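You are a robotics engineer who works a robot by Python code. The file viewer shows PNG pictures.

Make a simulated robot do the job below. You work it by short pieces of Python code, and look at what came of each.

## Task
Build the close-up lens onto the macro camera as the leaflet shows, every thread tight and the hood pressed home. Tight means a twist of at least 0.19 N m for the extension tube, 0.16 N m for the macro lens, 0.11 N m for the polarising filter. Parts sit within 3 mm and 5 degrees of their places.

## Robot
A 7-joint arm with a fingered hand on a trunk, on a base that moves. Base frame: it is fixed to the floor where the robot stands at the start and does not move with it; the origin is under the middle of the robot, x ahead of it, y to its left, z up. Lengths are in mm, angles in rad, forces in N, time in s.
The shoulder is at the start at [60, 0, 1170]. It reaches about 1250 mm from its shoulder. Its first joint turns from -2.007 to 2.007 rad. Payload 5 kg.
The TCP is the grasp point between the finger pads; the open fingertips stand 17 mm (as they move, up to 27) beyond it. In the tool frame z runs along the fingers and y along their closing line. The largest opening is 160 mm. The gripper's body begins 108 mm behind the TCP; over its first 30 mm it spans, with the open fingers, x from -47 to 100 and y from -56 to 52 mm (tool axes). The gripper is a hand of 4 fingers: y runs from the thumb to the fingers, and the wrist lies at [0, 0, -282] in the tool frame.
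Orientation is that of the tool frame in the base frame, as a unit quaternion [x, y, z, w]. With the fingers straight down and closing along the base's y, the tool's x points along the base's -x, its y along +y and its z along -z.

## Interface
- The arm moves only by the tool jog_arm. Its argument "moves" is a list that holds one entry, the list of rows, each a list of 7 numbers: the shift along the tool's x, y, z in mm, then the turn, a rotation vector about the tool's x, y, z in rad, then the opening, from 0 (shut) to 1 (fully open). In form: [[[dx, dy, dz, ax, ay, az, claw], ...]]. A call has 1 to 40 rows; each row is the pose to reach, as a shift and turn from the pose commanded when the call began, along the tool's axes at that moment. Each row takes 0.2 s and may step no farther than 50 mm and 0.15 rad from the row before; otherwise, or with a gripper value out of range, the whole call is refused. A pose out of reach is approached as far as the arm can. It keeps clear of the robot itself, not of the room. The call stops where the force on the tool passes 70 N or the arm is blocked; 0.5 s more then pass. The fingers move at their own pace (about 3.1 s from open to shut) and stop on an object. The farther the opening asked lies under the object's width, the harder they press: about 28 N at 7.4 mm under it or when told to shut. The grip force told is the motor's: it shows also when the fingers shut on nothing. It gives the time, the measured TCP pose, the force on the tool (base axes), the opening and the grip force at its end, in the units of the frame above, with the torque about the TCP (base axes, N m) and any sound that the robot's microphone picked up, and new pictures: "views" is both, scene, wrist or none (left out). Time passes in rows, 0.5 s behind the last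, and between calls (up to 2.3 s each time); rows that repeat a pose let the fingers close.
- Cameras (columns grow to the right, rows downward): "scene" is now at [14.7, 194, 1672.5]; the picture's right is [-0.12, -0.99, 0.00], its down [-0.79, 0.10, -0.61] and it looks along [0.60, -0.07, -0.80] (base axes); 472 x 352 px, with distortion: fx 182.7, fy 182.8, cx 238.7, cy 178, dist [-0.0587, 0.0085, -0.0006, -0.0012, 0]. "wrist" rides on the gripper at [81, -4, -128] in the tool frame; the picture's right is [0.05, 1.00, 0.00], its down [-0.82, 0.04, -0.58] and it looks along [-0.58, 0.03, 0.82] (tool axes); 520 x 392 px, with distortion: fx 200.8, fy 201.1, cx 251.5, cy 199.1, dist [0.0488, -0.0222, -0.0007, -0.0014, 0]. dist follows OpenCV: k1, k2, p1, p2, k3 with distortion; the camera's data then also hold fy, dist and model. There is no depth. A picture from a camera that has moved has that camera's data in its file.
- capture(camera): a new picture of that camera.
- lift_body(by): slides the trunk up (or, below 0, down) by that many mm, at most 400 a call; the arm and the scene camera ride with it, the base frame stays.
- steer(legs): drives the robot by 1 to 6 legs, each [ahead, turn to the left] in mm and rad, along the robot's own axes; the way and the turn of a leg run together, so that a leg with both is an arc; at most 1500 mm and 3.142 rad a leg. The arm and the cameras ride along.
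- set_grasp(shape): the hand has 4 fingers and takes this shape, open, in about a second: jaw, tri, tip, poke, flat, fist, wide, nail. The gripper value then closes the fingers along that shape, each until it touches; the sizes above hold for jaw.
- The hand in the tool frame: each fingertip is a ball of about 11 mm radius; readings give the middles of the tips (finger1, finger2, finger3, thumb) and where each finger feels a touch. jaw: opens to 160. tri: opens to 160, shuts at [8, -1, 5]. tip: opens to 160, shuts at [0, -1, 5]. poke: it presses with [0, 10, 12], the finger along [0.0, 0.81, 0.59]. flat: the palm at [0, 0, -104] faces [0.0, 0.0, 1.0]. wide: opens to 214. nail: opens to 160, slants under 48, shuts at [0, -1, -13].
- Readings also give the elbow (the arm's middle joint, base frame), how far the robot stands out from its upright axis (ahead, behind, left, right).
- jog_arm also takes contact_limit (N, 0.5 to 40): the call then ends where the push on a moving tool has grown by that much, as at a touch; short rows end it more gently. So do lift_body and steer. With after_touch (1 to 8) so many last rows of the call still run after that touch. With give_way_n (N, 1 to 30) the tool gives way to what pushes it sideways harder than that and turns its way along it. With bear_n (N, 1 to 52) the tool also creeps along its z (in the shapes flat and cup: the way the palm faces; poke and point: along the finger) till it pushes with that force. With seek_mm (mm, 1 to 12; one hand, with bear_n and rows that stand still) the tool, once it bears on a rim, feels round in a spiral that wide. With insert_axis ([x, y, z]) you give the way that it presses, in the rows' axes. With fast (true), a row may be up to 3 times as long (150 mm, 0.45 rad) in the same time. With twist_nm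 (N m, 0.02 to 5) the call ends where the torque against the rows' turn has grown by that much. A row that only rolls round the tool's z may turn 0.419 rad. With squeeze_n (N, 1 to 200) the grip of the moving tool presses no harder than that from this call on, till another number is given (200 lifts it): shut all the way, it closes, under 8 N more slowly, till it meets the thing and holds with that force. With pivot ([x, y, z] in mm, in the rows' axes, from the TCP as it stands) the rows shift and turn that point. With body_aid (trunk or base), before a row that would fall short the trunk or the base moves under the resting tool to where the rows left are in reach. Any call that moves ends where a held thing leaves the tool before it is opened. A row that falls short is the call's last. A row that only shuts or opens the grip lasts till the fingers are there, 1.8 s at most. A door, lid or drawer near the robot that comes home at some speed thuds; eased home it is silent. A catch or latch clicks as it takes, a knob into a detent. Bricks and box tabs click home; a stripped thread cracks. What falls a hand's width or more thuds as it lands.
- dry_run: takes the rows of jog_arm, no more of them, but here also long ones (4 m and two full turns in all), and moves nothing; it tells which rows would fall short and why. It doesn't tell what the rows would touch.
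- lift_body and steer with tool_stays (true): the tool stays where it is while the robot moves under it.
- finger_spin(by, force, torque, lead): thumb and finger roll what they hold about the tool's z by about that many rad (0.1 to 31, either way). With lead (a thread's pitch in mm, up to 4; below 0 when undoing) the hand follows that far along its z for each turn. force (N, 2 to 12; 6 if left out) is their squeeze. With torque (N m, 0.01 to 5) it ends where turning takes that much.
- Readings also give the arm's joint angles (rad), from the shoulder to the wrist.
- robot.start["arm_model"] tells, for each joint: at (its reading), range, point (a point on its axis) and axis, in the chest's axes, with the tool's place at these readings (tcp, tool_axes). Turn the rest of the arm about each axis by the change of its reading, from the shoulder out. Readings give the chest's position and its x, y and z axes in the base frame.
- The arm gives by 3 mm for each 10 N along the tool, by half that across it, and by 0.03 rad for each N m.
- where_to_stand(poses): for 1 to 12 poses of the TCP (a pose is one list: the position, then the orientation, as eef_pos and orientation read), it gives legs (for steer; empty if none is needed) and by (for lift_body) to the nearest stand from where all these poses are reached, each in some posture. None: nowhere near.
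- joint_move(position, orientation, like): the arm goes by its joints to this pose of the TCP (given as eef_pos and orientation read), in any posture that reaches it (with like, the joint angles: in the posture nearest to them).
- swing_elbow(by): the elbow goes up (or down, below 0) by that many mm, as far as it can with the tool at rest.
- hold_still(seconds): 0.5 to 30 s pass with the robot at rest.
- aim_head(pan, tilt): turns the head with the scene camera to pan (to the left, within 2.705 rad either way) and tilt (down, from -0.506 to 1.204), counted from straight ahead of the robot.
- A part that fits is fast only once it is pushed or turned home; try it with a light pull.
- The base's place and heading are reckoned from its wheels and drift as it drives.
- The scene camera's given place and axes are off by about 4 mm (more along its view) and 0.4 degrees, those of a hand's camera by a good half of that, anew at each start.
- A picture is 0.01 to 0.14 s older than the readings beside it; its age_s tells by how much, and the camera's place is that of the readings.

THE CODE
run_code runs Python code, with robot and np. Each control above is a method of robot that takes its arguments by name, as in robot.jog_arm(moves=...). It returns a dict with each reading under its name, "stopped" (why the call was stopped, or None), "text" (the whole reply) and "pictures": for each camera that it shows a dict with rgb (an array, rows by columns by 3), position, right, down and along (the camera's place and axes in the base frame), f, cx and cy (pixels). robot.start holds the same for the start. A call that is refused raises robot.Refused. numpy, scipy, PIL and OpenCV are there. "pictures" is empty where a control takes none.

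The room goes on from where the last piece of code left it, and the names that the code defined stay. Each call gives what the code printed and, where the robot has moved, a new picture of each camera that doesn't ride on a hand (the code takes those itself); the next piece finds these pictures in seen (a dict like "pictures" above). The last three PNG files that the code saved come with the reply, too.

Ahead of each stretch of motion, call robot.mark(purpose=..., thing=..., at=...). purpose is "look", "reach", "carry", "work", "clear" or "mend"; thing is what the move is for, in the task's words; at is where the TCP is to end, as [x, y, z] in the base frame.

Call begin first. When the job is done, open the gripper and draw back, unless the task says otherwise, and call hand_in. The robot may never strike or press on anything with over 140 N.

Request:
begin()

```text
The code runs in /workdir/runs/start0.
t: 0.0
eef_pos: [573.0, -282.9, 1113.2]
orientation: [0.0, 1.0, 0.0, 0.0]
ft_force: [0.6, 1.0, -0.6]
moment: [0.03, 0.0, 0.01]
width: 160.2
gripper_force: 0.1
shape: jaw
fingertips: [[29.8, 89.8, 7.1], [0.5, 90.0, 7.0], [-29.7, 90.4, 7.4], [0.1, -91.5, 3.6]]
joint angles: [0.855, 0.325, 0.421, 1.906, -0.161, 0.942, -1.93]
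elbow: [204.8, -134.3, 1630.6]
trunk travel left (down, up): [-525.0, 465.0]
robot x, y, heading: [-2.1, 4.0, 0.005]
stands out: [636.0, 310.0, 350.0, 391.0]
chest position: [1.0, -0.7, 1169.7]
chest axes: [[1.0, 0.0, -0.0001], [0.0, 1.0, 0.0], [0.0001, 0.0, 1.0]]
head pan, tilt: [-0.12, 0.92]
at 0 s; pictures: scene
```

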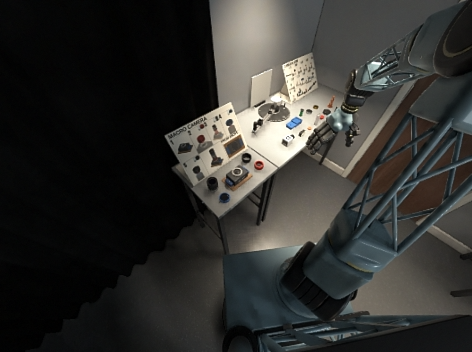

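```python
import numpy as np, cv2, json
from PIL import Image
print({k:(v if k not in('pictures','text') else None) for k,v in robot.start.items()})
r=robot.capture(camera='scene'); p=r['pictures']['scene']
print({k:v for k,v in p.items() if k!='rgb'})
Image.fromarray(p['rgb']).crop((150,40,350,240)).resize((1200,1200),Image.BICUBIC).save('a.png')
r=robot.capture(camera='wrist'); w=r['pictures']['wrist']
print({k:v for k,v in w.items() if k!='rgb'})
Image.fromarray(w['rgb']).resize((1040,784),Image.BICUBIC).save('b.png')
```

```text
{'stopped': None, 'text': None, 't': 0.0, 'eef_pos': [573.0, -282.9, 1113.2], 'orientation': [0.0, 1.0, 0.0, 0.0], 'ft_force': [0.6, 1.0, -0.6], 'moment': [0.03, 0.0, 0.01], 'width': 160.2, 'gripper_force': 0.1, 'shape': 'jaw', 'fingertips': [[29.8, 89.8, 7.1], [0.5, 90.0, 7.0], [-29.7, 90.4, 7.4], [0.1, -91.5, 3.6]], 'joint angles': [0.855, 0.325, 0.421, 1.906, -0.161, 0.942, -1.93], 'elbow': [204.8, -134.3, 1630.6], 'trunk travel left (down, up)': [-525.0, 465.0], 'robot x, y, heading': [-2.1, 4.0, 0.005], 'stands out': [636.0, 310.0, 350.0, 391.0], 'chest position': [1.0, -0.7, 1169.7], 'chest axes': [[1.0, 0.0, -0.0001], [0.0, 1.0, 0.0], [0.0001, 0.0, 1.0]], 'head pan, tilt': [-0.12, 0.92], 'pictures': None, 'arm_model': {'at': [0.85539, 0.32411, 0.42028, 1.90677, -0.16127, 0.94335, -1.93033], 'range': [[-1.95477, 1.95477], [-0.31416, 2.70526], [-2.56563, 2.56563], [0.03491, 2.56563], [-2.86234, 2.86234], [-2.00713, 2.00713], [-3.00197, 3.00197]], 'point': [[59.9, 0.1, -99.9], [59.9, 0.1, 0.1], [91.2, -35.9, 142.0], [202.0, -136.6, 460.7], [334.8, -193.9, 408.7], [572.2, -283.2, 224.8], [572.2, -283.2, 154.8]], 'axis': [[0.0001, 0.0, -1.0], [0.7549, 0.6559, 0.0], [0.2089, -0.2404, 0.9479], [0.4355, 0.8908, 0.13], [0.7578, -0.2848, -0.587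], [0.3518, 0.9361, -0.0001], [0.0001, -0.0001, -1.0]], 'slides': [False, False, False, False, False, False, False], 'tcp': [572.2, -283.2, -57.0], 'tool_axes': [[-1.0, 0.0, -0.0001], [0.0, 1.0, -0.0001], [0.0001, -0.0001, -1.0]]}}
{'position': array([  14.7,  194. , 1672.5]), 'right': array([-0.1209, -0.9927,  0.    ]), 'down': array([-0.7897,  0.0962, -0.6059]), 'along': array([ 0.6014, -0.0732, -0.7956]), 'f': 182.7, 'cx': 238.7, 'cy': 178.0, 'fy': 182.8, 'dist': array([-0.0587,  0.0085, -0.0006, -0.0012,  0.    ]), 'model': 'radial', 'age_s': 0.04}
{'position': array([ 492. , -287.4, 1241.2]), 'right': array([-5.120e-02,  9.987e-01, -3.000e-04]), 'down': array([0.815 , 0.042 , 0.5779]), 'along': array([ 0.5773,  0.0293, -0.816 ]), 'f': 200.8, 'cx': 251.5, 'cy': 199.1, 'fy': 201.1, 'dist': array([ 0.0488, -0.0222, -0.0007, -0.0014,  0.    ]), 'model': 'radial', 'age_s': 0.026}
at 0 s; pictures: a.png, b.png
```

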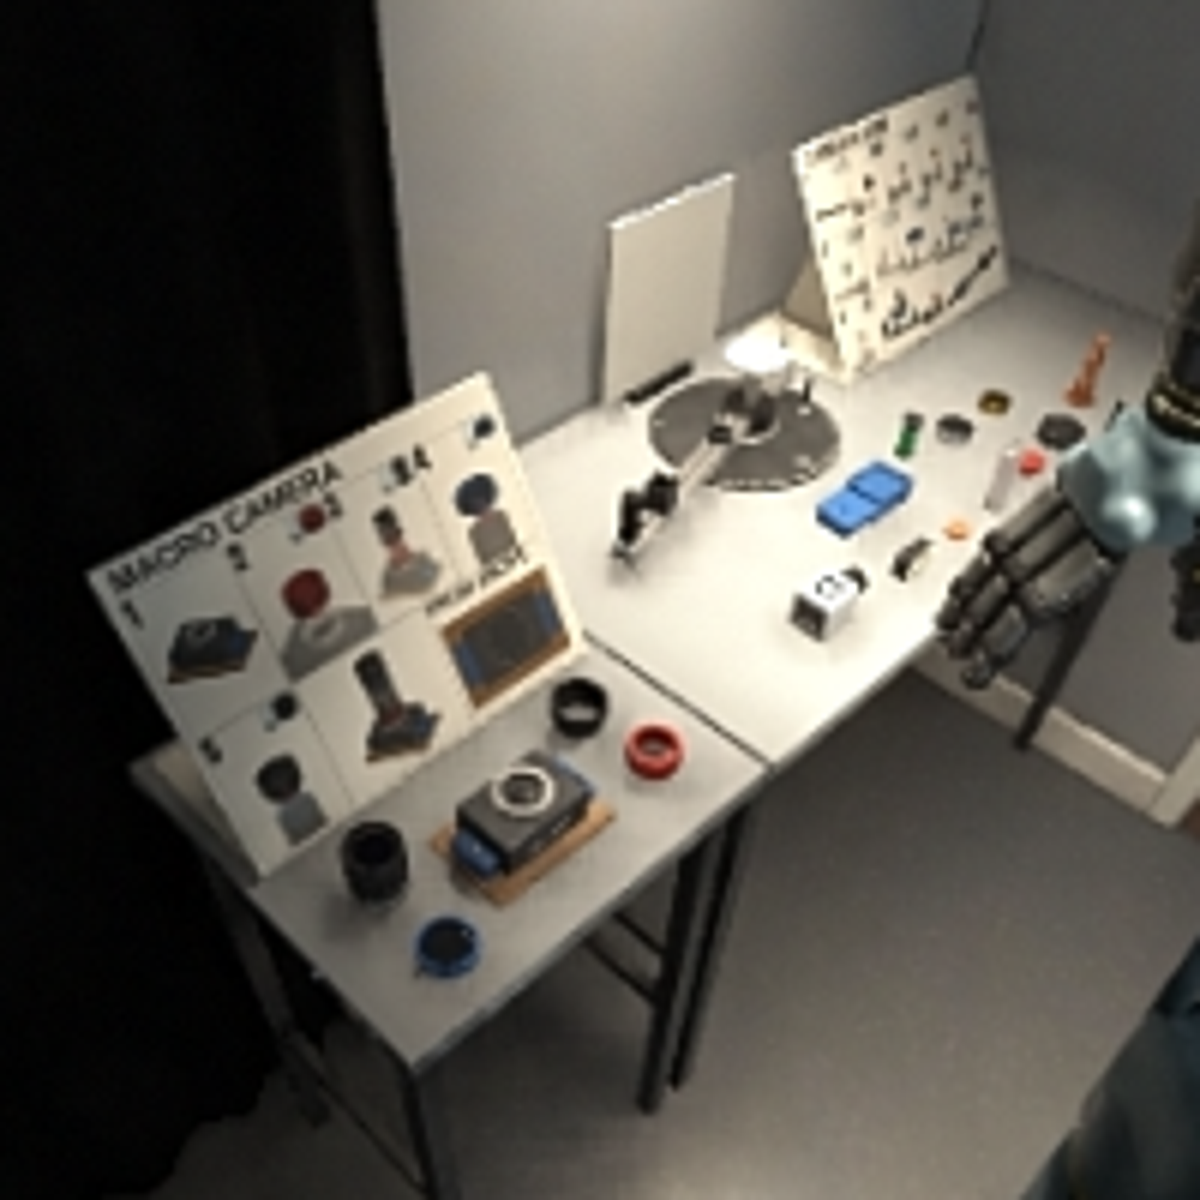

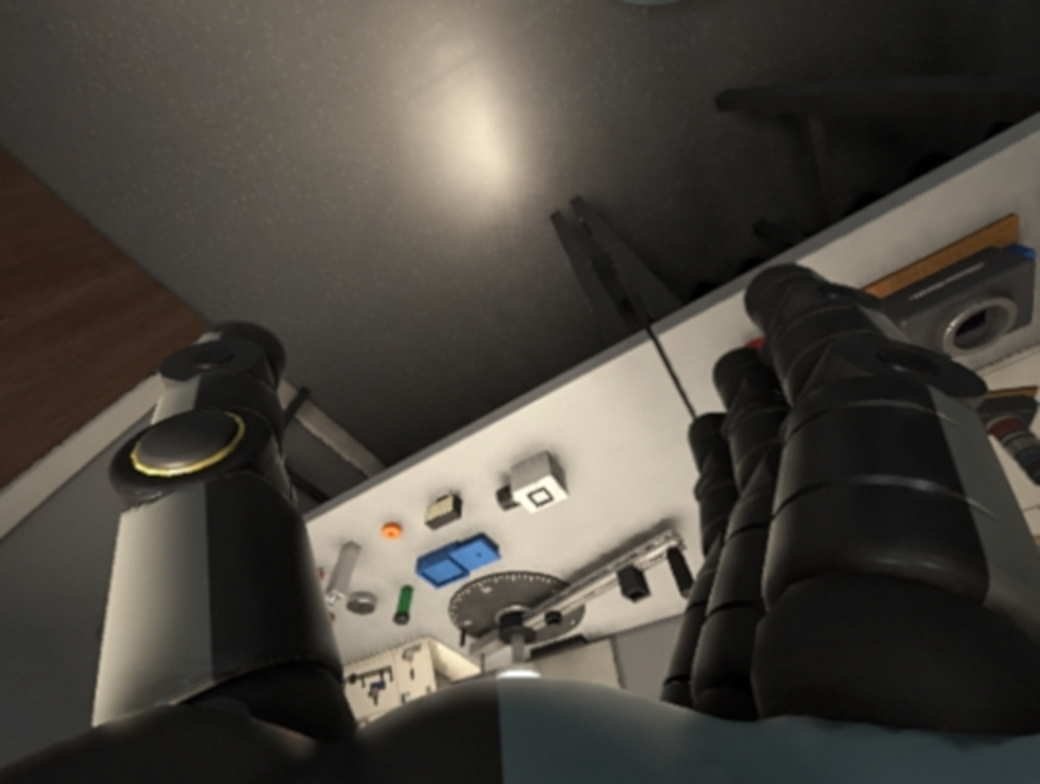

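```python
from scipy.spatial.transform import Rotation as R
def K(p): return np.array([[p['f'],0,p['cx']],[0,p.get('fy',p['f']),p['cy']],[0,0,1.]])
def Rc(p):
    M=np.array([p['right'],p['down'],p['along']],float)
    u,s,vt=np.linalg.svd(M); return u@vt
def ray(p,u,v):
    q=cv2.undistortPointsIter(np.array([[[u,v]]],float),K(p),np.array(p['dist'],float),None,None,(3,100,1e-9))[0,0]
    d=Rc(p).T@np.array([q[0],q[1],1.]); return d/np.linalg.norm(d)
def onz(p,u,v,z):
    d=ray(p,u,v); o=np.array(p['position']); return o+d*(z-o[2])/d[2]
def proj(p,X):
    X=np.atleast_2d(np.array(X,float)); c=(X-np.array(p['position']))@Rc(p).T
    q,_=cv2.projectPoints(c,np.zeros(3),np.zeros(3),K(p),np.array(p['dist'],float)); return q[:,0,:]
def tri(obs):
    A=np.zeros((3,3));b=np.zeros(3)
    for p,u,v in obs:
        d=ray(p,u,v);P=np.eye(3)-np.outer(d,d);A+=P;b+=P@np.array(p['position'])
    X=np.linalg.solve(A,b)
    return X,[np.round(proj(p,X)[0]-[u,v],1) for p,u,v in obs]
def avg(cam,n=8):
    ps=[robot.capture(camera=cam)['pictures'][cam] for i in range(n)]
    p=dict(ps[-1]); p['rgb']=np.mean([q['rgb'].astype(float) for q in ps],0); return p
def crop(p,box,s,name,gamma=1.0,grid=None):
    a=np.clip(255*(np.clip(p['rgb'],0,255)/255.)**gamma,0,255).astype(np.uint8)
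    im=Image.fromarray(a).crop(box); im=im.resize((im.width*s,im.height*s),Image.BICUBIC); im.save(name); return im
S0=avg('scene'); W0=avg('wrist')
print(np.std(S0['rgb']-p['rgb']))
crop(S0,(160,95,260,195),12,'a.png',0.8)
crop(S0,(190,135,290,225),12,'b.png',0.7)
crop(W0,(320,60,520,260),6,'c.png',0.7)
sc=lambda x,y:(150+x/6-.5,40+y/6-.5)
wc=lambda x,y:(x/2-.5,y/2-.5)
print(tri([(S0,*sc(522,790)),(W0,*wc(978,326))]))
print(tri([(S0,*sc(770,768)),(W0,*wc(650,330))]))
print(tri([(S0,*sc(957,528)),(W0,*wc(392,531))]))
print(tri([(S0,*sc(500,905)),(W0,*wc(1018,216))]))
```

```text
0.8490910876547221
(array([627.12308221, 130.02634977, 918.24683084]), [array([0.2, 0.7]), array([0.5, 2.1])])
(array([ 676.03991428, -121.56489173,  853.3588062 ]), [array([0.5, 0.9]), array([0.8, 2.8])])
(array([ 997.94359002, -425.10742239,  874.31642775]), [array([-0.1,  0.5]), array([-0.4,  1.2])])
(array([545.02030691, 159.74733281, 865.51571481]), [array([0.2, 0.3]), array([0.3, 1.1])])
at 0 s; pictures: a.png, b.png, c.png
```

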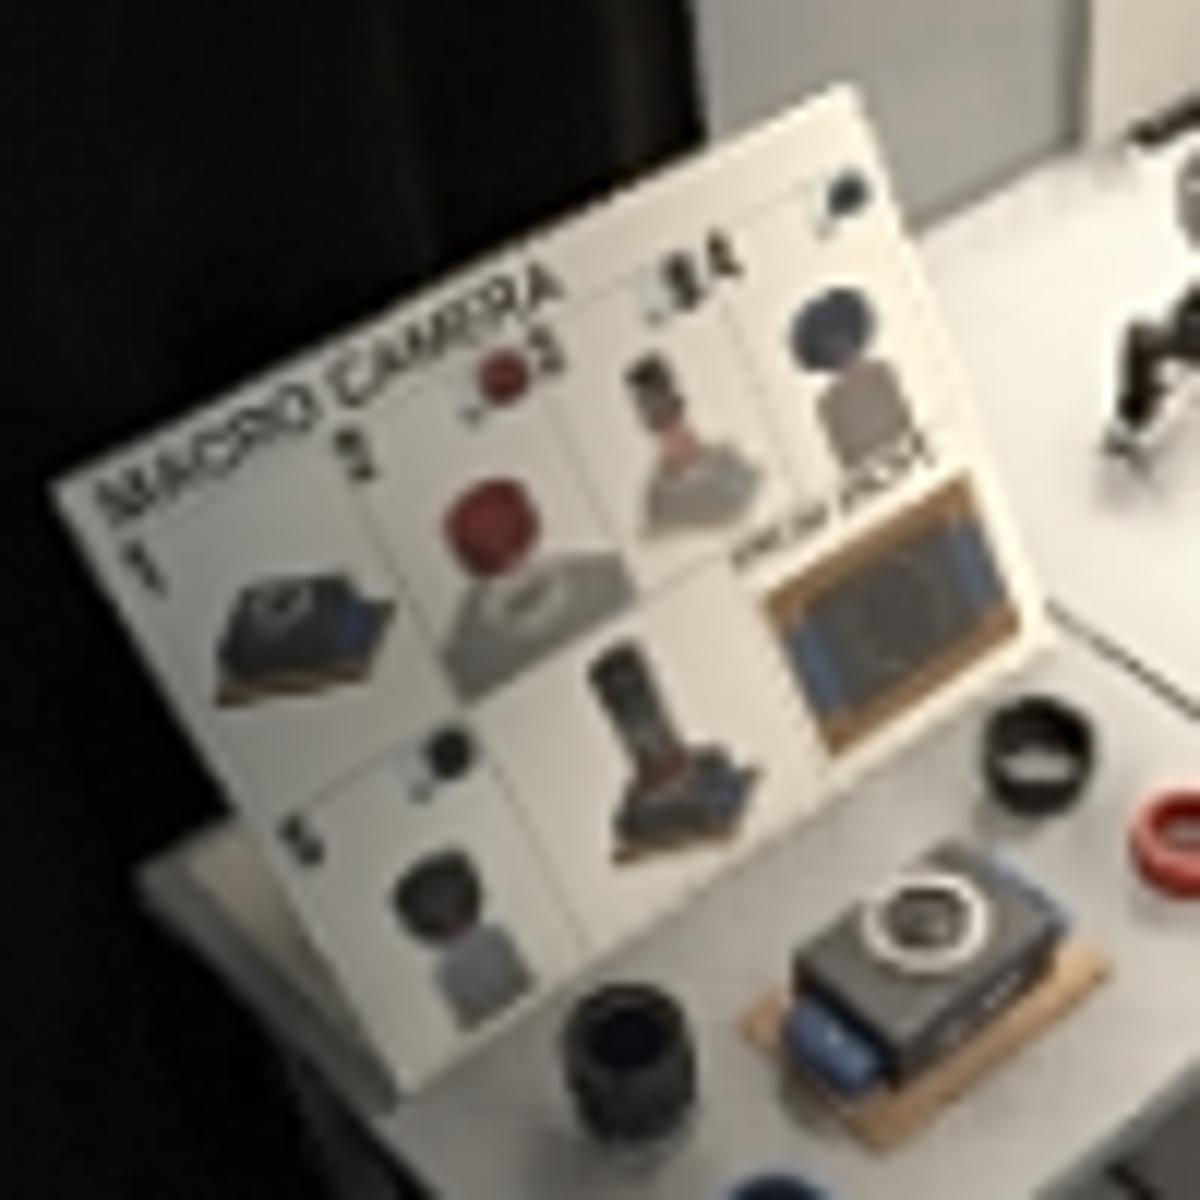

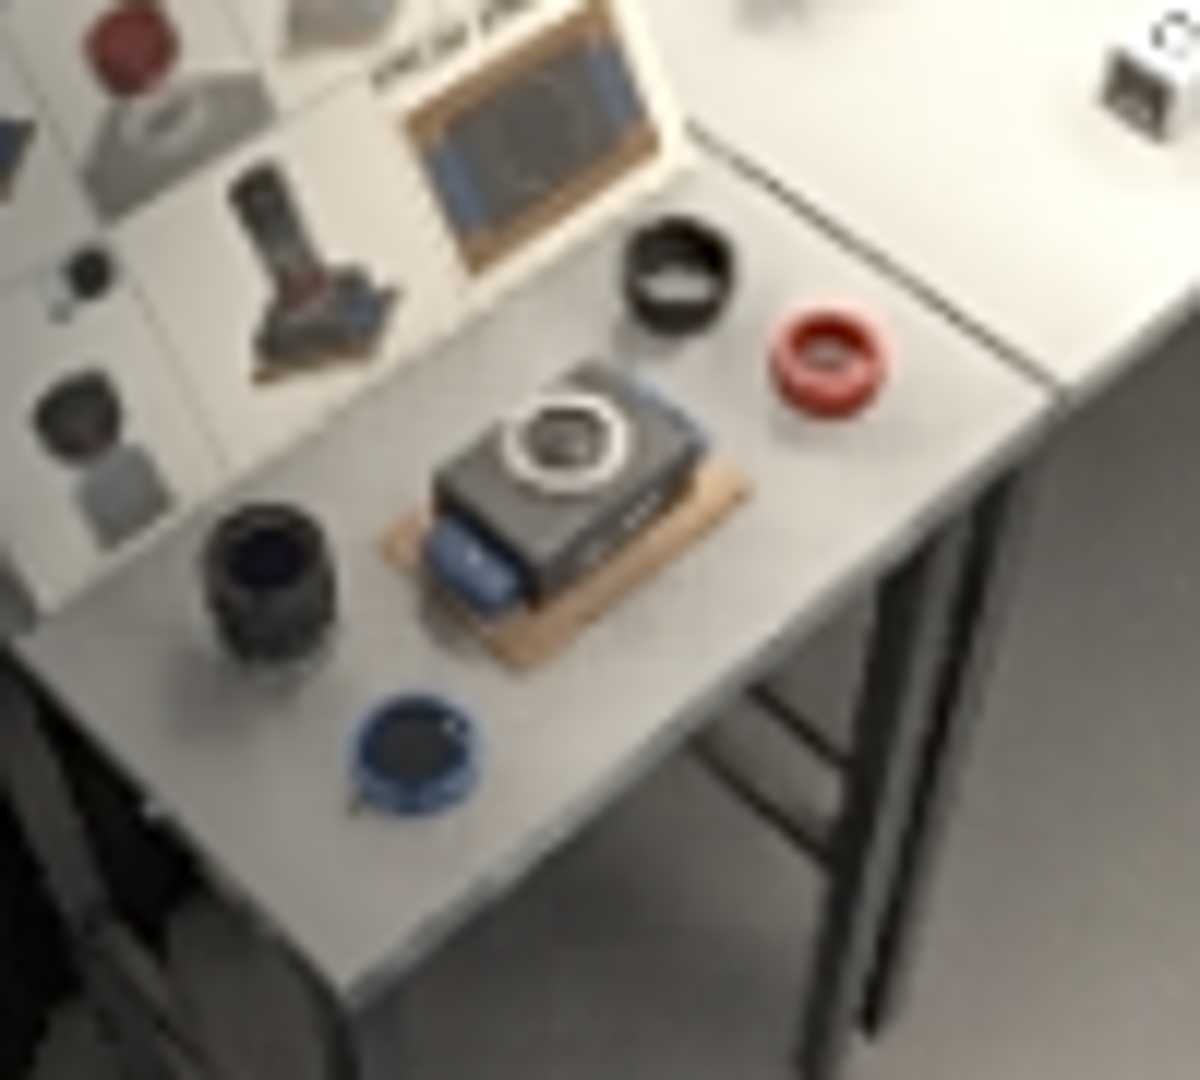

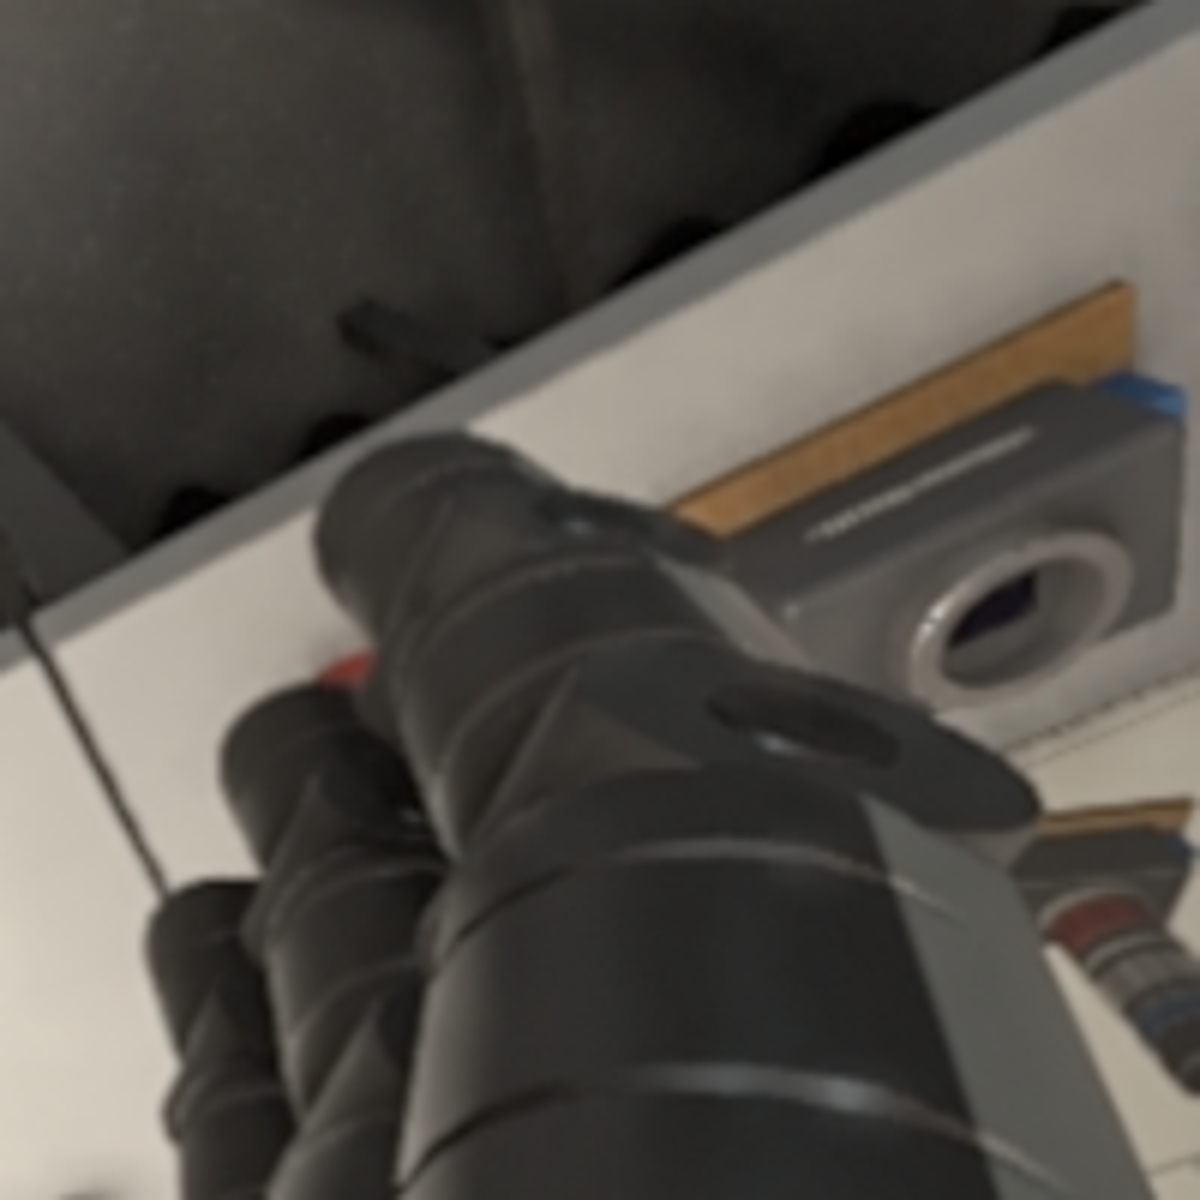

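```python
b=lambda x,y:(190+x/12-.5,135+y/12-.5)
a=lambda x,y:(160+x/12-.5,95+y/12-.5)
for n,(x,y),z in [('tube',(828,352),885),('hood',(680,262),895),('lens',(268,550),925),('filter',(415,745),875),('mount',(565,440),918),
   ('tFL',(345,990),860),('tFR',(1062,398),860),('bFL',(520,668),865),('bFR',(750,490),865),('bBL',(383,548),865),('leafL',(50,610),860),('leafR',(700,150),860)]:
    print(n,onz(S0,*b(x,y),z).round(0))
for z in (1050,1100,1150):
    print(z,onz(S0,*a(50,485),z).round(0),onz(S0,*a(845,85),z).round(0))
print(robot.capture(camera='wrist')['text'])
```

```text
tube [698.  -4. 885.]
hood [756.  59. 895.]
lens [581. 263. 925.]
filter [508. 209. 875.]
mount [632. 130. 918.]
tFL [406. 246. 860.]
tFR [ 677. -119.  860.]
bFL [549. 160. 865.]
bFR [635.  43. 865.]
bBL [622. 216. 865.]
leafL [609. 368. 860.]
leafR [870.  31. 860.]
1050 [ 818.  496. 1050.] [1099.  118. 1050.]
1100 [ 753.  472. 1100.] [1012.  124. 1100.]
1150 [ 689.  448. 1150.] [ 925.  130. 1150.]
taken
at 0 s; pictures: none, as the robot has not moved
```

```python
R0=np.diag([-1.,1,-1])
def Rpsi(psi): return R.from_rotvec([0,0,psi]).as_matrix()@R0
last=dict(robot.start)
def pose(r=None):
    r=r or last
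    return np.array(r['eef_pos'],float),R.from_quat(r['orientation']).as_matrix()
def psi_of(M): return np.arctan2(-M[1,0],-M[0,0])
CMD=[pose()[0].copy(),R0.copy()]; CLAW=[1.0]
LOG=[]
def show(r):
    P,M=pose(r)
    print('t',r['t'],'stop:',r['stopped'],'| pos',r['eef_pos'],'psi %.1f'%np.degrees(psi_of(M)),'zax',M[:,2].round(4),'F',r['ft_force'],'M',r['moment'],'w',r['width'],'g',r['gripper_force'])
    print('  tips',r.get('fingertips'),'q',r.get('joint angles'))
    ex={k:v for k,v in r.items() if k not in ('t','stopped','eef_pos','orientation','ft_force','moment','width','gripper_force','fingertips','joint angles','text','pictures','shape','elbow','trunk travel left (down, up)','robot x, y, heading','stands out','chest position','chest axes','head pan, tilt')}
    if ex: print('  ',ex)
def rows_for(poses):
    P0,M0=CMD; out=[]
    for P,M,c in poses:
        out.append([*map(float,M0.T@(np.array(P)-P0)),*map(float,R.from_matrix(M0.T@M).as_rotvec()),float(c)])
    return out
def jog(poses,**kw):
    global last
    r=robot.jog_arm(moves=[rows_for(poses)],**kw); last=r; LOG.append(r)
    if r['stopped'] is None: CMD[0]=np.array(poses[-1][0],float);CMD[1]=poses[-1][1].copy()
    else: CMD[0],CMD[1]=pose(r)
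    CLAW[0]=poses[-1][2]
    show(r); return r
def path(way,psi,claw=None,step=40,astep=0.12,nmin=3,psi0=None):
    # smooth path from the commanded pose through the way points (corners rounded), easing in and out
    pts=np.array([CMD[0]]+[np.array(w,float) for w in way])
    for it in range(4):
        if len(pts)>2:
            q=[pts[0]]
            for i in range(len(pts)-1):
                d=pts[i+1]-pts[i]; L=np.linalg.norm(d); f=min(0.25,30/max(L,1e-6))
                if i>0: q.append(pts[i]+f*d)
                if i<len(pts)-2: q.append(pts[i+1]-f*d)
            q.append(pts[-1]); pts=np.array(q)
    s=np.r_[0,np.cumsum(np.linalg.norm(np.diff(pts,axis=0),axis=1))]
    p0=psi_of(CMD[1]) if psi0 is None else psi0
    c0=CLAW[0]; c1=c0 if claw is None else claw
    n=int(max(nmin,np.ceil(1.5*s[-1]/step),np.ceil(1.5*abs(psi-p0)/astep)))
    out=[]
    for i in range(1,n+1):
        t=i/n; e=3*t*t-2*t**3
        P=np.array([np.interp(e*s[-1],s,pts[:,k]) for k in range(3)]) if s[-1]>1e-6 else pts[-1]
        out.append((P,Rpsi(p0+e*(psi-p0)),c0+(c1-c0)*min(1,1.3*t)))
    return out
PS=np.radians(36.6)
pl=path([(668,15,1075)],PS)
print(len(pl)); print(robot.dry_run(moves=[rows_for(pl)])['text'])
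robot.mark(purpose='reach',thing='extension tube',at=[698,-4,890])
r=jog(pl)
def snap(n=6):
    w=avg('wrist',n); w['P'],w['M']=pose(); w['tips']=np.array(last['fingertips']); return w
W1=snap(); crop(W1,(0,0,520,392),3,'a.png',0.8)
print(r['text'])
```

```text
12
every row is in reach
fingertips at the last pose, as now bent (base frame): [[590.0, 69.0, 1068.0], [614.0, 87.0, 1068.0], [638.0, 105.0, 1068.0], [722.0, -59.0, 1071.0]]
t 2.9 stop: None | pos [666.3, 14.4, 1074.2] psi 36.5 zax [-0.0038 -0.0076 -1.    ] F [0.1, -0.4, 0.3] M [-0.03, 0.02, 0.01] w 160.2 g 0.2
  tips [[29.8, 90.1, 6.1], [-0.3, 89.9, 6.0], [-30.5, 90.3, 6.2], [0.1, -91.5, 3.6]] q [0.456, 0.443, 0.604, 1.881, -0.318, 0.916, -1.906]
   {"joints allow a turn about the tool's z of": [6.109, -1.745]}
t: 2.9
eef_pos: [666.3, 14.4, 1074.2]
orientation: [-0.313, 0.95, -0.003, -0.003]
ft_force: [0.1, -0.4, 0.3]
moment: [-0.03, 0.02, 0.01]
width: 160.2
gripper_force: 0.2
shape: jaw
fingertips: [[29.8, 90.1, 6.1], [-0.3, 89.9, 6.0], [-30.5, 90.3, 6.2], [0.1, -91.5, 3.6]]
joint angles: [0.456, 0.443, 0.604, 1.881, -0.318, 0.916, -1.906]
elbow: [292.5, -87.6, 1607.4]
joints allow a turn about the tool's z of: [6.109, -1.745]
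trunk travel left (down, up): [-525.0, 465.0]
robot x, y, heading: [-2.1, 4.0, 0.005]
stands out: [741.0, 310.0, 350.0, 350.0]
chest position: [1.0, -0.5, 1169.7]
chest axes: [[1.0, 0.0, -0.0001], [0.0, 1.0, -0.0001], [0.0001, 0.0001, 1.0]]
head pan, tilt: [-0.12, 0.92]
at 3 s; pictures: scene, a.png
```

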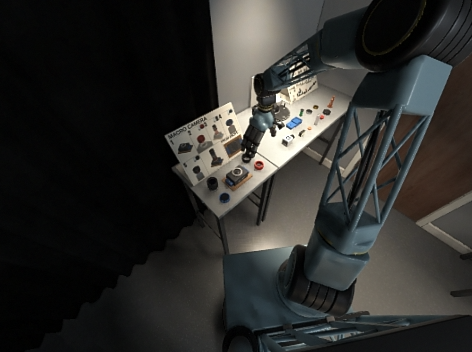

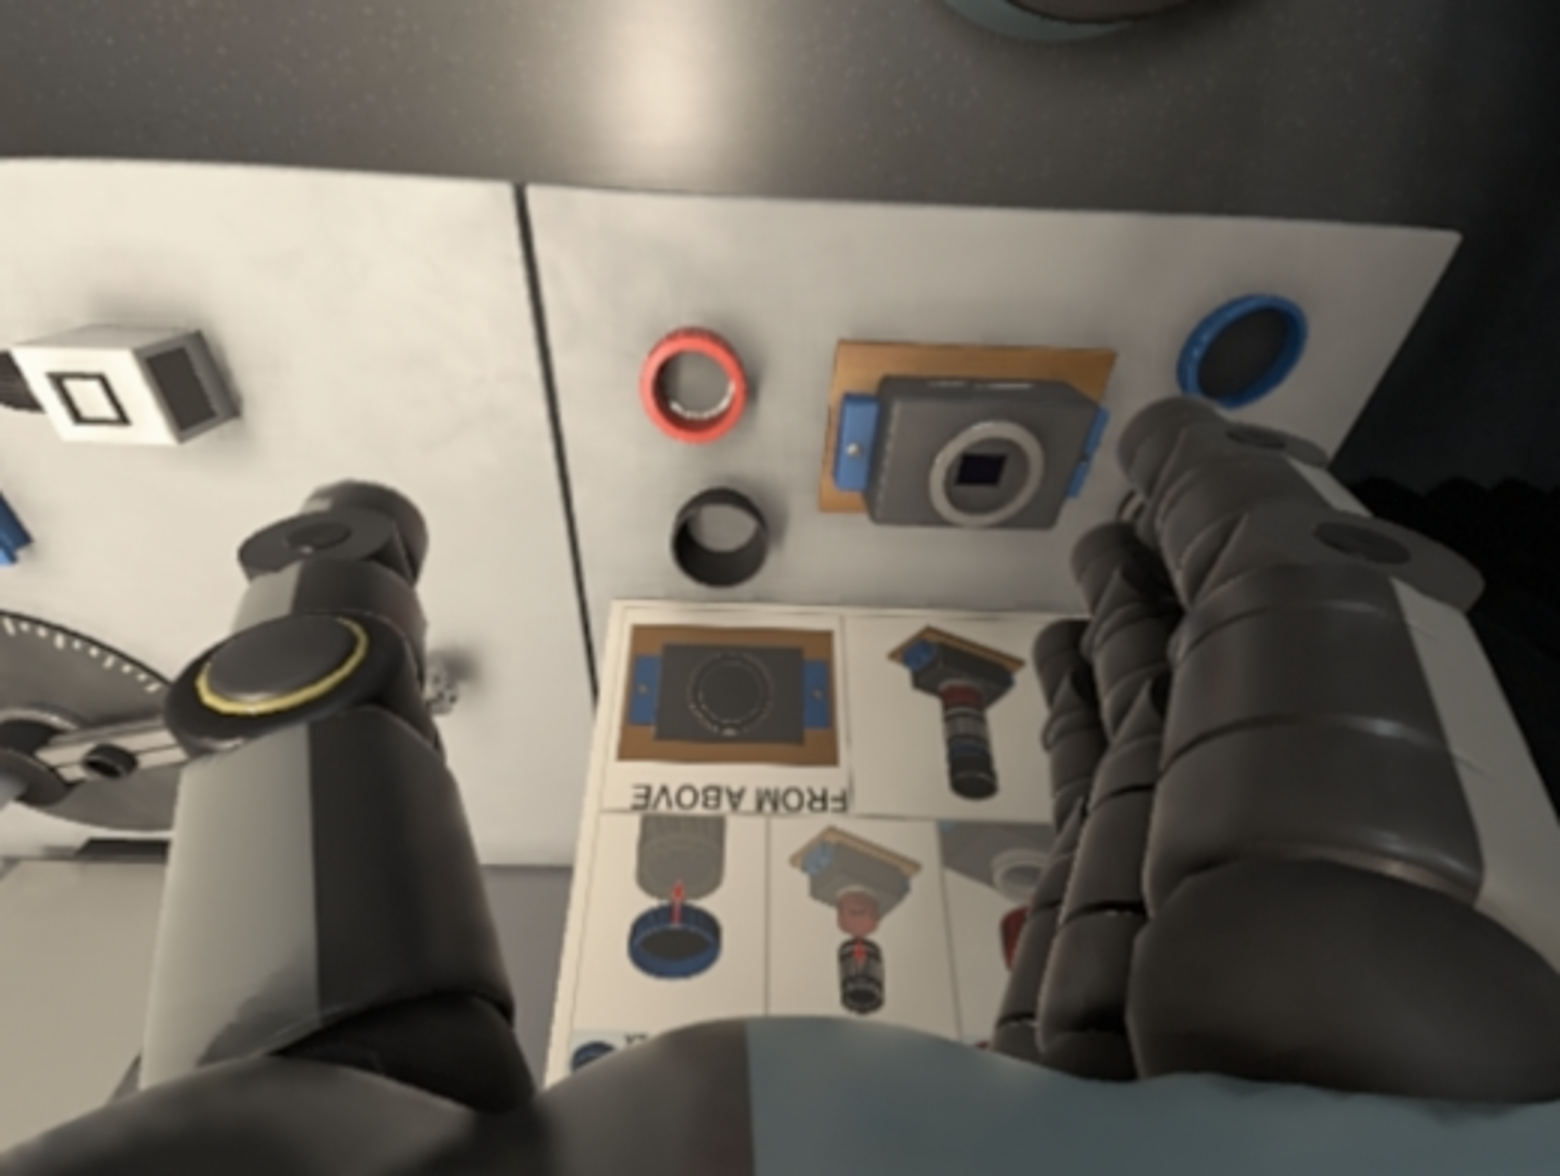

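```python
W1=snap(16)
im=crop(W1,(180,195,360,360),7,'a.png',0.9); im.rotate(180).save('a.png')
crop(W1,(200,100,280,205),12,'b.png',0.7)
crop(W1,(270,90,445,185),8,'c.png',0.7)
print({k:v for k,v in W1.items() if k!='rgb'})
```

```text
{'position': array([ 605.6,  -36.4, 1203.1]), 'right': array([-0.6355,  0.7721, -0.0019]), 'down': array([0.6332, 0.5226, 0.571 ]), 'along': array([ 0.4418,  0.3617, -0.821 ]), 'f': 200.8, 'cx': 251.5, 'cy': 199.1, 'fy': 201.1, 'dist': array([ 0.0488, -0.0222, -0.0007, -0.0014,  0.    ]), 'model': 'radial', 'age_s': 0.044, 'P': array([ 666.3,   14.4, 1074.2]), 'M': array([[-0.80413938, -0.59442851, -0.00382014],
       [-0.59439253,  0.80413938, -0.00757431],
       [ 0.00757431, -0.00382014, -0.99996402]]), 'tips': array([[ 29.8,  90.1,   6.1],
       [ -0.3,  89.9,   6. ],
       [-30.5,  90.3,   6.2],
       [  0.1, -91.5,   3.6]])}
at 3 s; pictures: a.png, b.png, c.png
```

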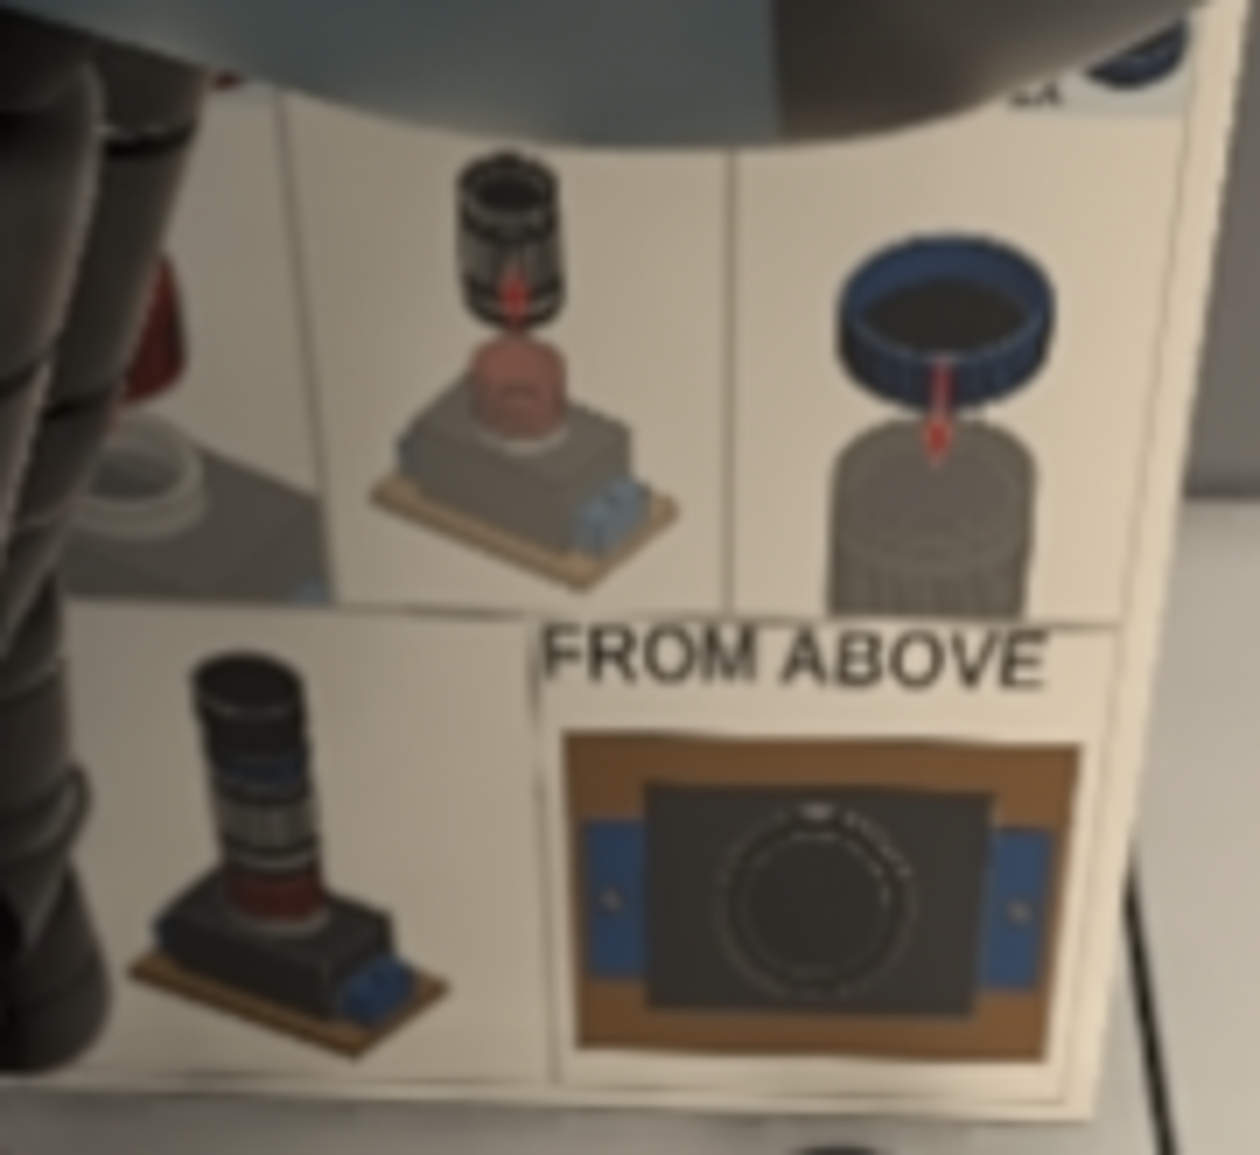

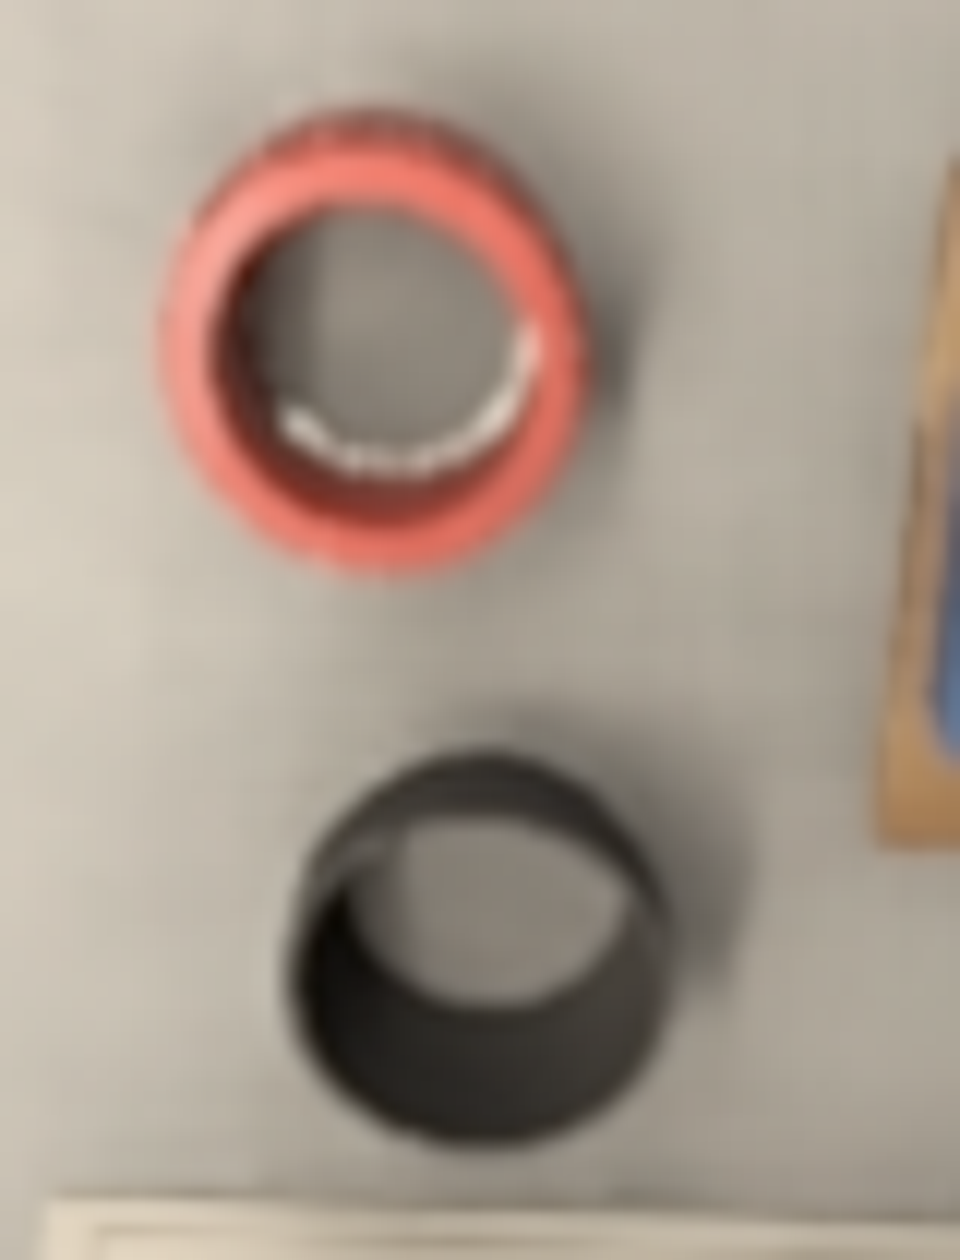

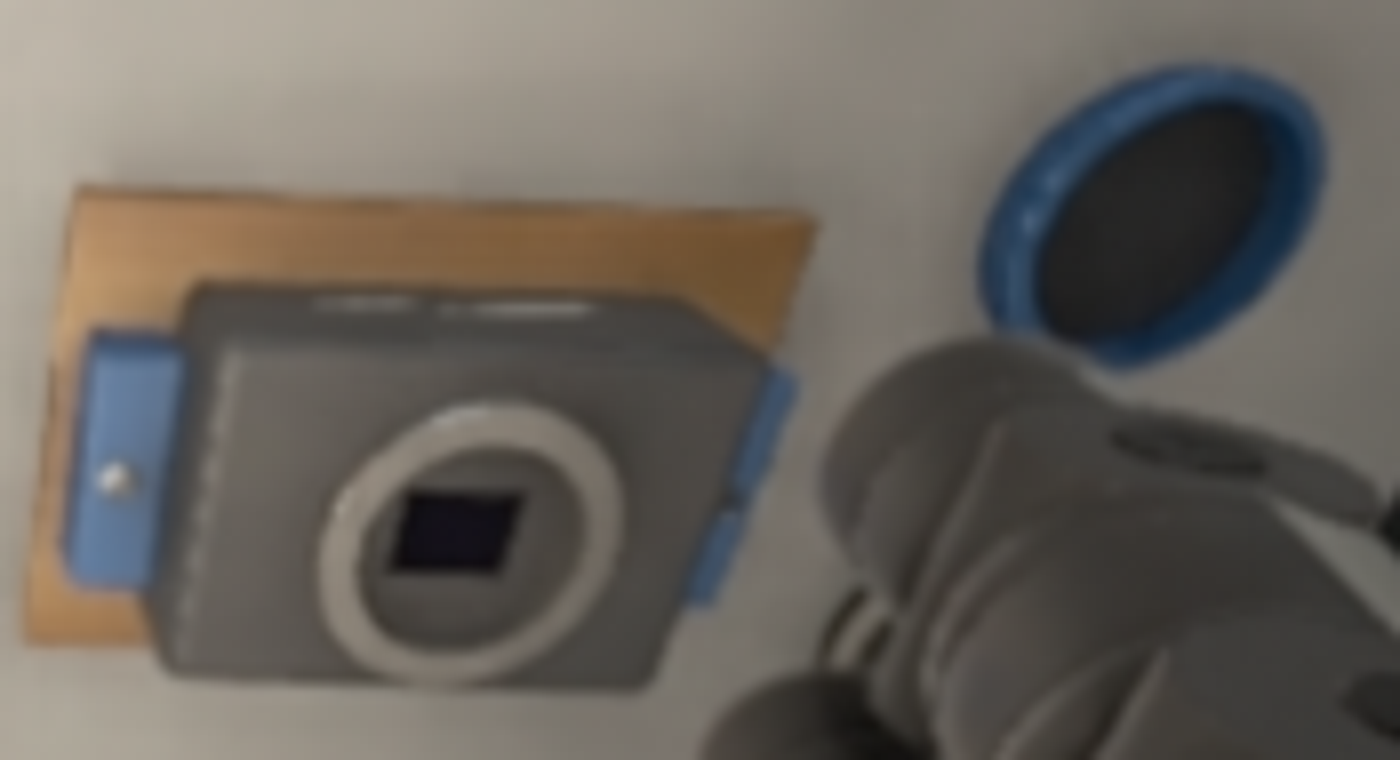

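```python
from scipy.ndimage import map_coordinates, gaussian_filter1d
from scipy.optimize import least_squares
from PIL import ImageDraw
def circ(c,r,th,n=None):
    th=np.asarray(th); X=np.c_[r*np.cos(th),r*np.sin(th),np.zeros(len(th))]
    if n is not None: X[:,2]=-(X[:,0]*n[0]+X[:,1]*n[1])
    return np.array(c,float)+X
def samp(p,uv):
    return np.stack([map_coordinates(p['rgb'][:,:,k].astype(float),[uv[:,1],uv[:,0]],order=3,mode='nearest') for k in range(3)],-1)
def edges(p,c,r,ths,win=2.0,feat=None,sign=0,minq=3):
    out=[]
    ths=np.radians(ths)
    u0=proj(p,circ(c,r,ths)); u1=proj(p,circ(c,r,ths+0.01)); u2=proj(p,circ(c,r+0.5,ths))
    ss=np.arange(-win-1,win+1.01,0.1)
    allp=[]
    for a_,b_,c_ in zip(u0,u1,u2):
        t=(b_-a_)/np.linalg.norm(b_-a_); n=np.array([t[1],-t[0]]); n*=np.sign(n@(c_-a_))
        allp.append(a_+ss[:,None]*n)
    V=samp(p,np.concatenate(allp)).reshape(len(allp),len(ss),3)
    for pts,v in zip(allp,V):
        if feat is None: g=np.linalg.norm(gaussian_filter1d(v,3,axis=0,order=1),axis=1)*10
        else:
            g=gaussian_filter1d(v@np.array(feat,float),3,order=1)*10; g=np.abs(g) if sign==0 else g*sign
        m=np.abs(ss)<=win; i=np.argmax(np.where(m,g,-1e9))
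        if g[i]>minq and m[i-1] and m[i+1]: out.append(pts[i])
    return np.array(out)
def rays(p,uv):
    q=cv2.undistortPointsIter(np.array(uv,float).reshape(-1,1,2),K(p),np.array(p['dist'],float),None,None,(3,100,1e-9))[:,0]
    return np.c_[q,np.ones(len(q))]@Rc(p)
def toz(p,uv,z):
    d=rays(p,uv);o=np.array(p['position']); return o+d*((z-o[2])/d[:,2])[:,None]
def fit2(X,r=None):
    c=X[:,:2].mean(0)
    if r is None:
        A=np.c_[2*X[:,:2],np.ones(len(X))]; s=np.linalg.lstsq(A,(X[:,:2]**2).sum(1),rcond=None)[0]
        o=least_squares(lambda v:np.hypot(X[:,0]-v[0],X[:,1]-v[1])-v[2],[s[0],s[1],np.sqrt(s[2]+s[0]**2+s[1]**2)],loss='soft_l1',f_scale=0.3)
    return o.x,np.std(o.fun)
def fitc(p,c,r,ths,it=3,**kw):
    c=np.array(c,float)
    for i in range(it):
        e=edges(p,c,r,ths,**kw); v,sd=fit2(toz(p,e,c[2])); c[:2]=v[:2]; r=v[2]
    return c,r,sd,e
def overlay(p,box,s,name,circles=(),pts=(),gamma=0.75):
    im=crop(p,box,s,name,gamma); d=ImageDraw.Draw(im)
    f=lambda uv:[((u+.5-box[0])*s,(v+.5-box[1])*s) for u,v in uv]
    for c,r,*n in circles:
        for x,y in f(proj(p,circ(c,r,np.linspace(0,2*np.pi,72),*n))): d.ellipse((x-1,y-1,x+1,y+1),fill=(0,255,0))
    for e in pts:
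        for x,y in f(e): d.ellipse((x-1.5,y-1.5,x+1.5,y+1.5),fill=(255,255,0))
    im.save(name)
bb=lambda x,y:(200+x/12-.5,100+y/12-.5); cc=lambda x,y:(270+x/8-.5,90+y/8-.5); c0=lambda x,y:(320+x/6-.5,60+y/6-.5)
print('mount',tri([(W1,*cc(472,545)),(W0,*c0(1020,622))]),tri([(W1,*cc(472,545)),(S0,*b(565,440))]))
print('boardFL',tri([(W1,*cc(818,215)),(W0,*c0(1132,283))]),tri([(W1,*cc(818,215)),(S0,*b(520,668))]))
print('tube',tri([(W1,*bb(372,360)),(S0,*b(828,352))]))
print('hood',tri([(W1,*bb(478,985)),(S0,*b(680,258))]))
print('filter',tri([(W1,*cc(1168,222)),(S0,*b(415,748))]))
print('tablecorner',tri([(W1,1461/3-.5,234/3-.5),(S0,*b(345,990))]))
print('tablegap',tri([(W1,519/3-.5,184/3-.5),(W0,*c0(33,618))]))
```

```text
mount (array([626.43103244, 132.47826956, 915.07041097]), [array([ 0.6, -0.2]), array([-0.6,  0.3])]) (array([627.6175468 , 129.59845791, 921.5884441 ]), [array([0.1, 1. ]), array([0.2, 0.2])])
boardFL (array([543.4981606 , 161.27080294, 860.53744891]), [array([ 0.7, -0.2]), array([-0.7,  0.4])]) (array([546.32031196, 158.968234  , 866.39726089]), [array([0.1, 1.2]), array([0.3, 0.2])])
tube (array([696.1463214 ,  -4.20450196, 886.76007505]), [array([0.1, 0.4]), array([0.1, 0. ])])
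hood (array([755.76311961,  58.95498969, 897.21400779]), [array([0. , 0.5]), array([0.1, 0.1])])
filter (array([506.56941269, 207.73898297, 873.37041282]), [array([0. , 1.2]), array([0.3, 0.2])])
tablecorner (array([407.1912327 , 245.15371598, 856.83084941]), [array([-0. ,  0.6]), array([0.1, 0.1])])
tablegap (array([ 678.31519728, -120.37182628,  838.80359741]), [array([ 3.4, -2.6]), array([-1.4,  2.7])])
at 3 s; pictures: none, as the robot has not moved
```

```python
ALL=np.arange(0,360,5)
c=onz(W1,*bb(372,360),883)
ci,ri,sd,e1=fitc(W1,c,21,ALL,feat=[1,-.5,-.2],sign=1);print('tube in',ci,ri,sd)
co,ro,sd,e2=fitc(W1,c,28,ALL,feat=[1,-1,0],sign=-1,win=1.5);print('tube out',co,ro,sd)
overlay(W1,(200,100,280,205),11,'a.png',[(ci,ri),(co,ro)],[e1,e2])
c=onz(W1,*cc(472,545),916)
mi,mri,sd,e1=fitc(W1,c,21,ALL,feat=[.33,.33,.33],sign=1);print('mount in',mi,mri,sd)
mo,mro,sd,e2=fitc(W1,c,27,ALL,feat=[.33,.33,.33],sign=-1,win=1.5);print('mount out',mo,mro,sd)
overlay(W1,(295,125,365,190),14,'b.png',[(mi,mri),(mo,mro)],[e1,e2])
for z in (910,913,916,919):
    for p_,uv in ((W1,cc(472,545)),(W0,c0(1020,622)),(S0,b(565,440))):
        c=onz(p_,*uv,z); c,r_,sd,e=fitc(p_,c,21,ALL,feat=[.33,.33,.33],sign=1,win=1.5); print(z,c.round(1),round(r_,2),round(sd,2),len(e))
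```

```text
tube in [698.03292833  -3.591147   883.        ] 20.791707567168757 0.3077827436697422
tube out [697.75678445  -3.95220075 883.        ] 27.153866316024562 0.28227274776566474
mount in [628.51671836 132.69347769 916.        ] 21.13026806951259 0.14758398521931856
mount out [628.35626894 131.99803617 916.        ] 27.833354561272863 0.4056350842903125
910 [629.  136.3 910. ] 21.57 0.15 72
910 [628.8 141.2 910. ] 21.02 0.34 71
910 [639.2 129.  910. ] 19.76 0.71 72
913 [628.8 134.5 913. ] 21.35 0.15 72
913 [627.6 137.3 913. ] 20.84 0.34 71
913 [636.8 129.3 913. ] 19.68 0.71 72
916 [628.5 132.7 916. ] 21.13 0.15 72
916 [626.3 133.5 916. ] 20.63 0.34 71
916 [634.3 129.5 916. ] 19.62 0.7 72
919 [628.3 130.9 919. ] 20.91 0.15 72
919 [625.1 129.6 919. ] 20.44 0.33 71
919 [631.9 129.8 919. ] 19.52 0.7 72
at 3 s; pictures: a.png, b.png
```

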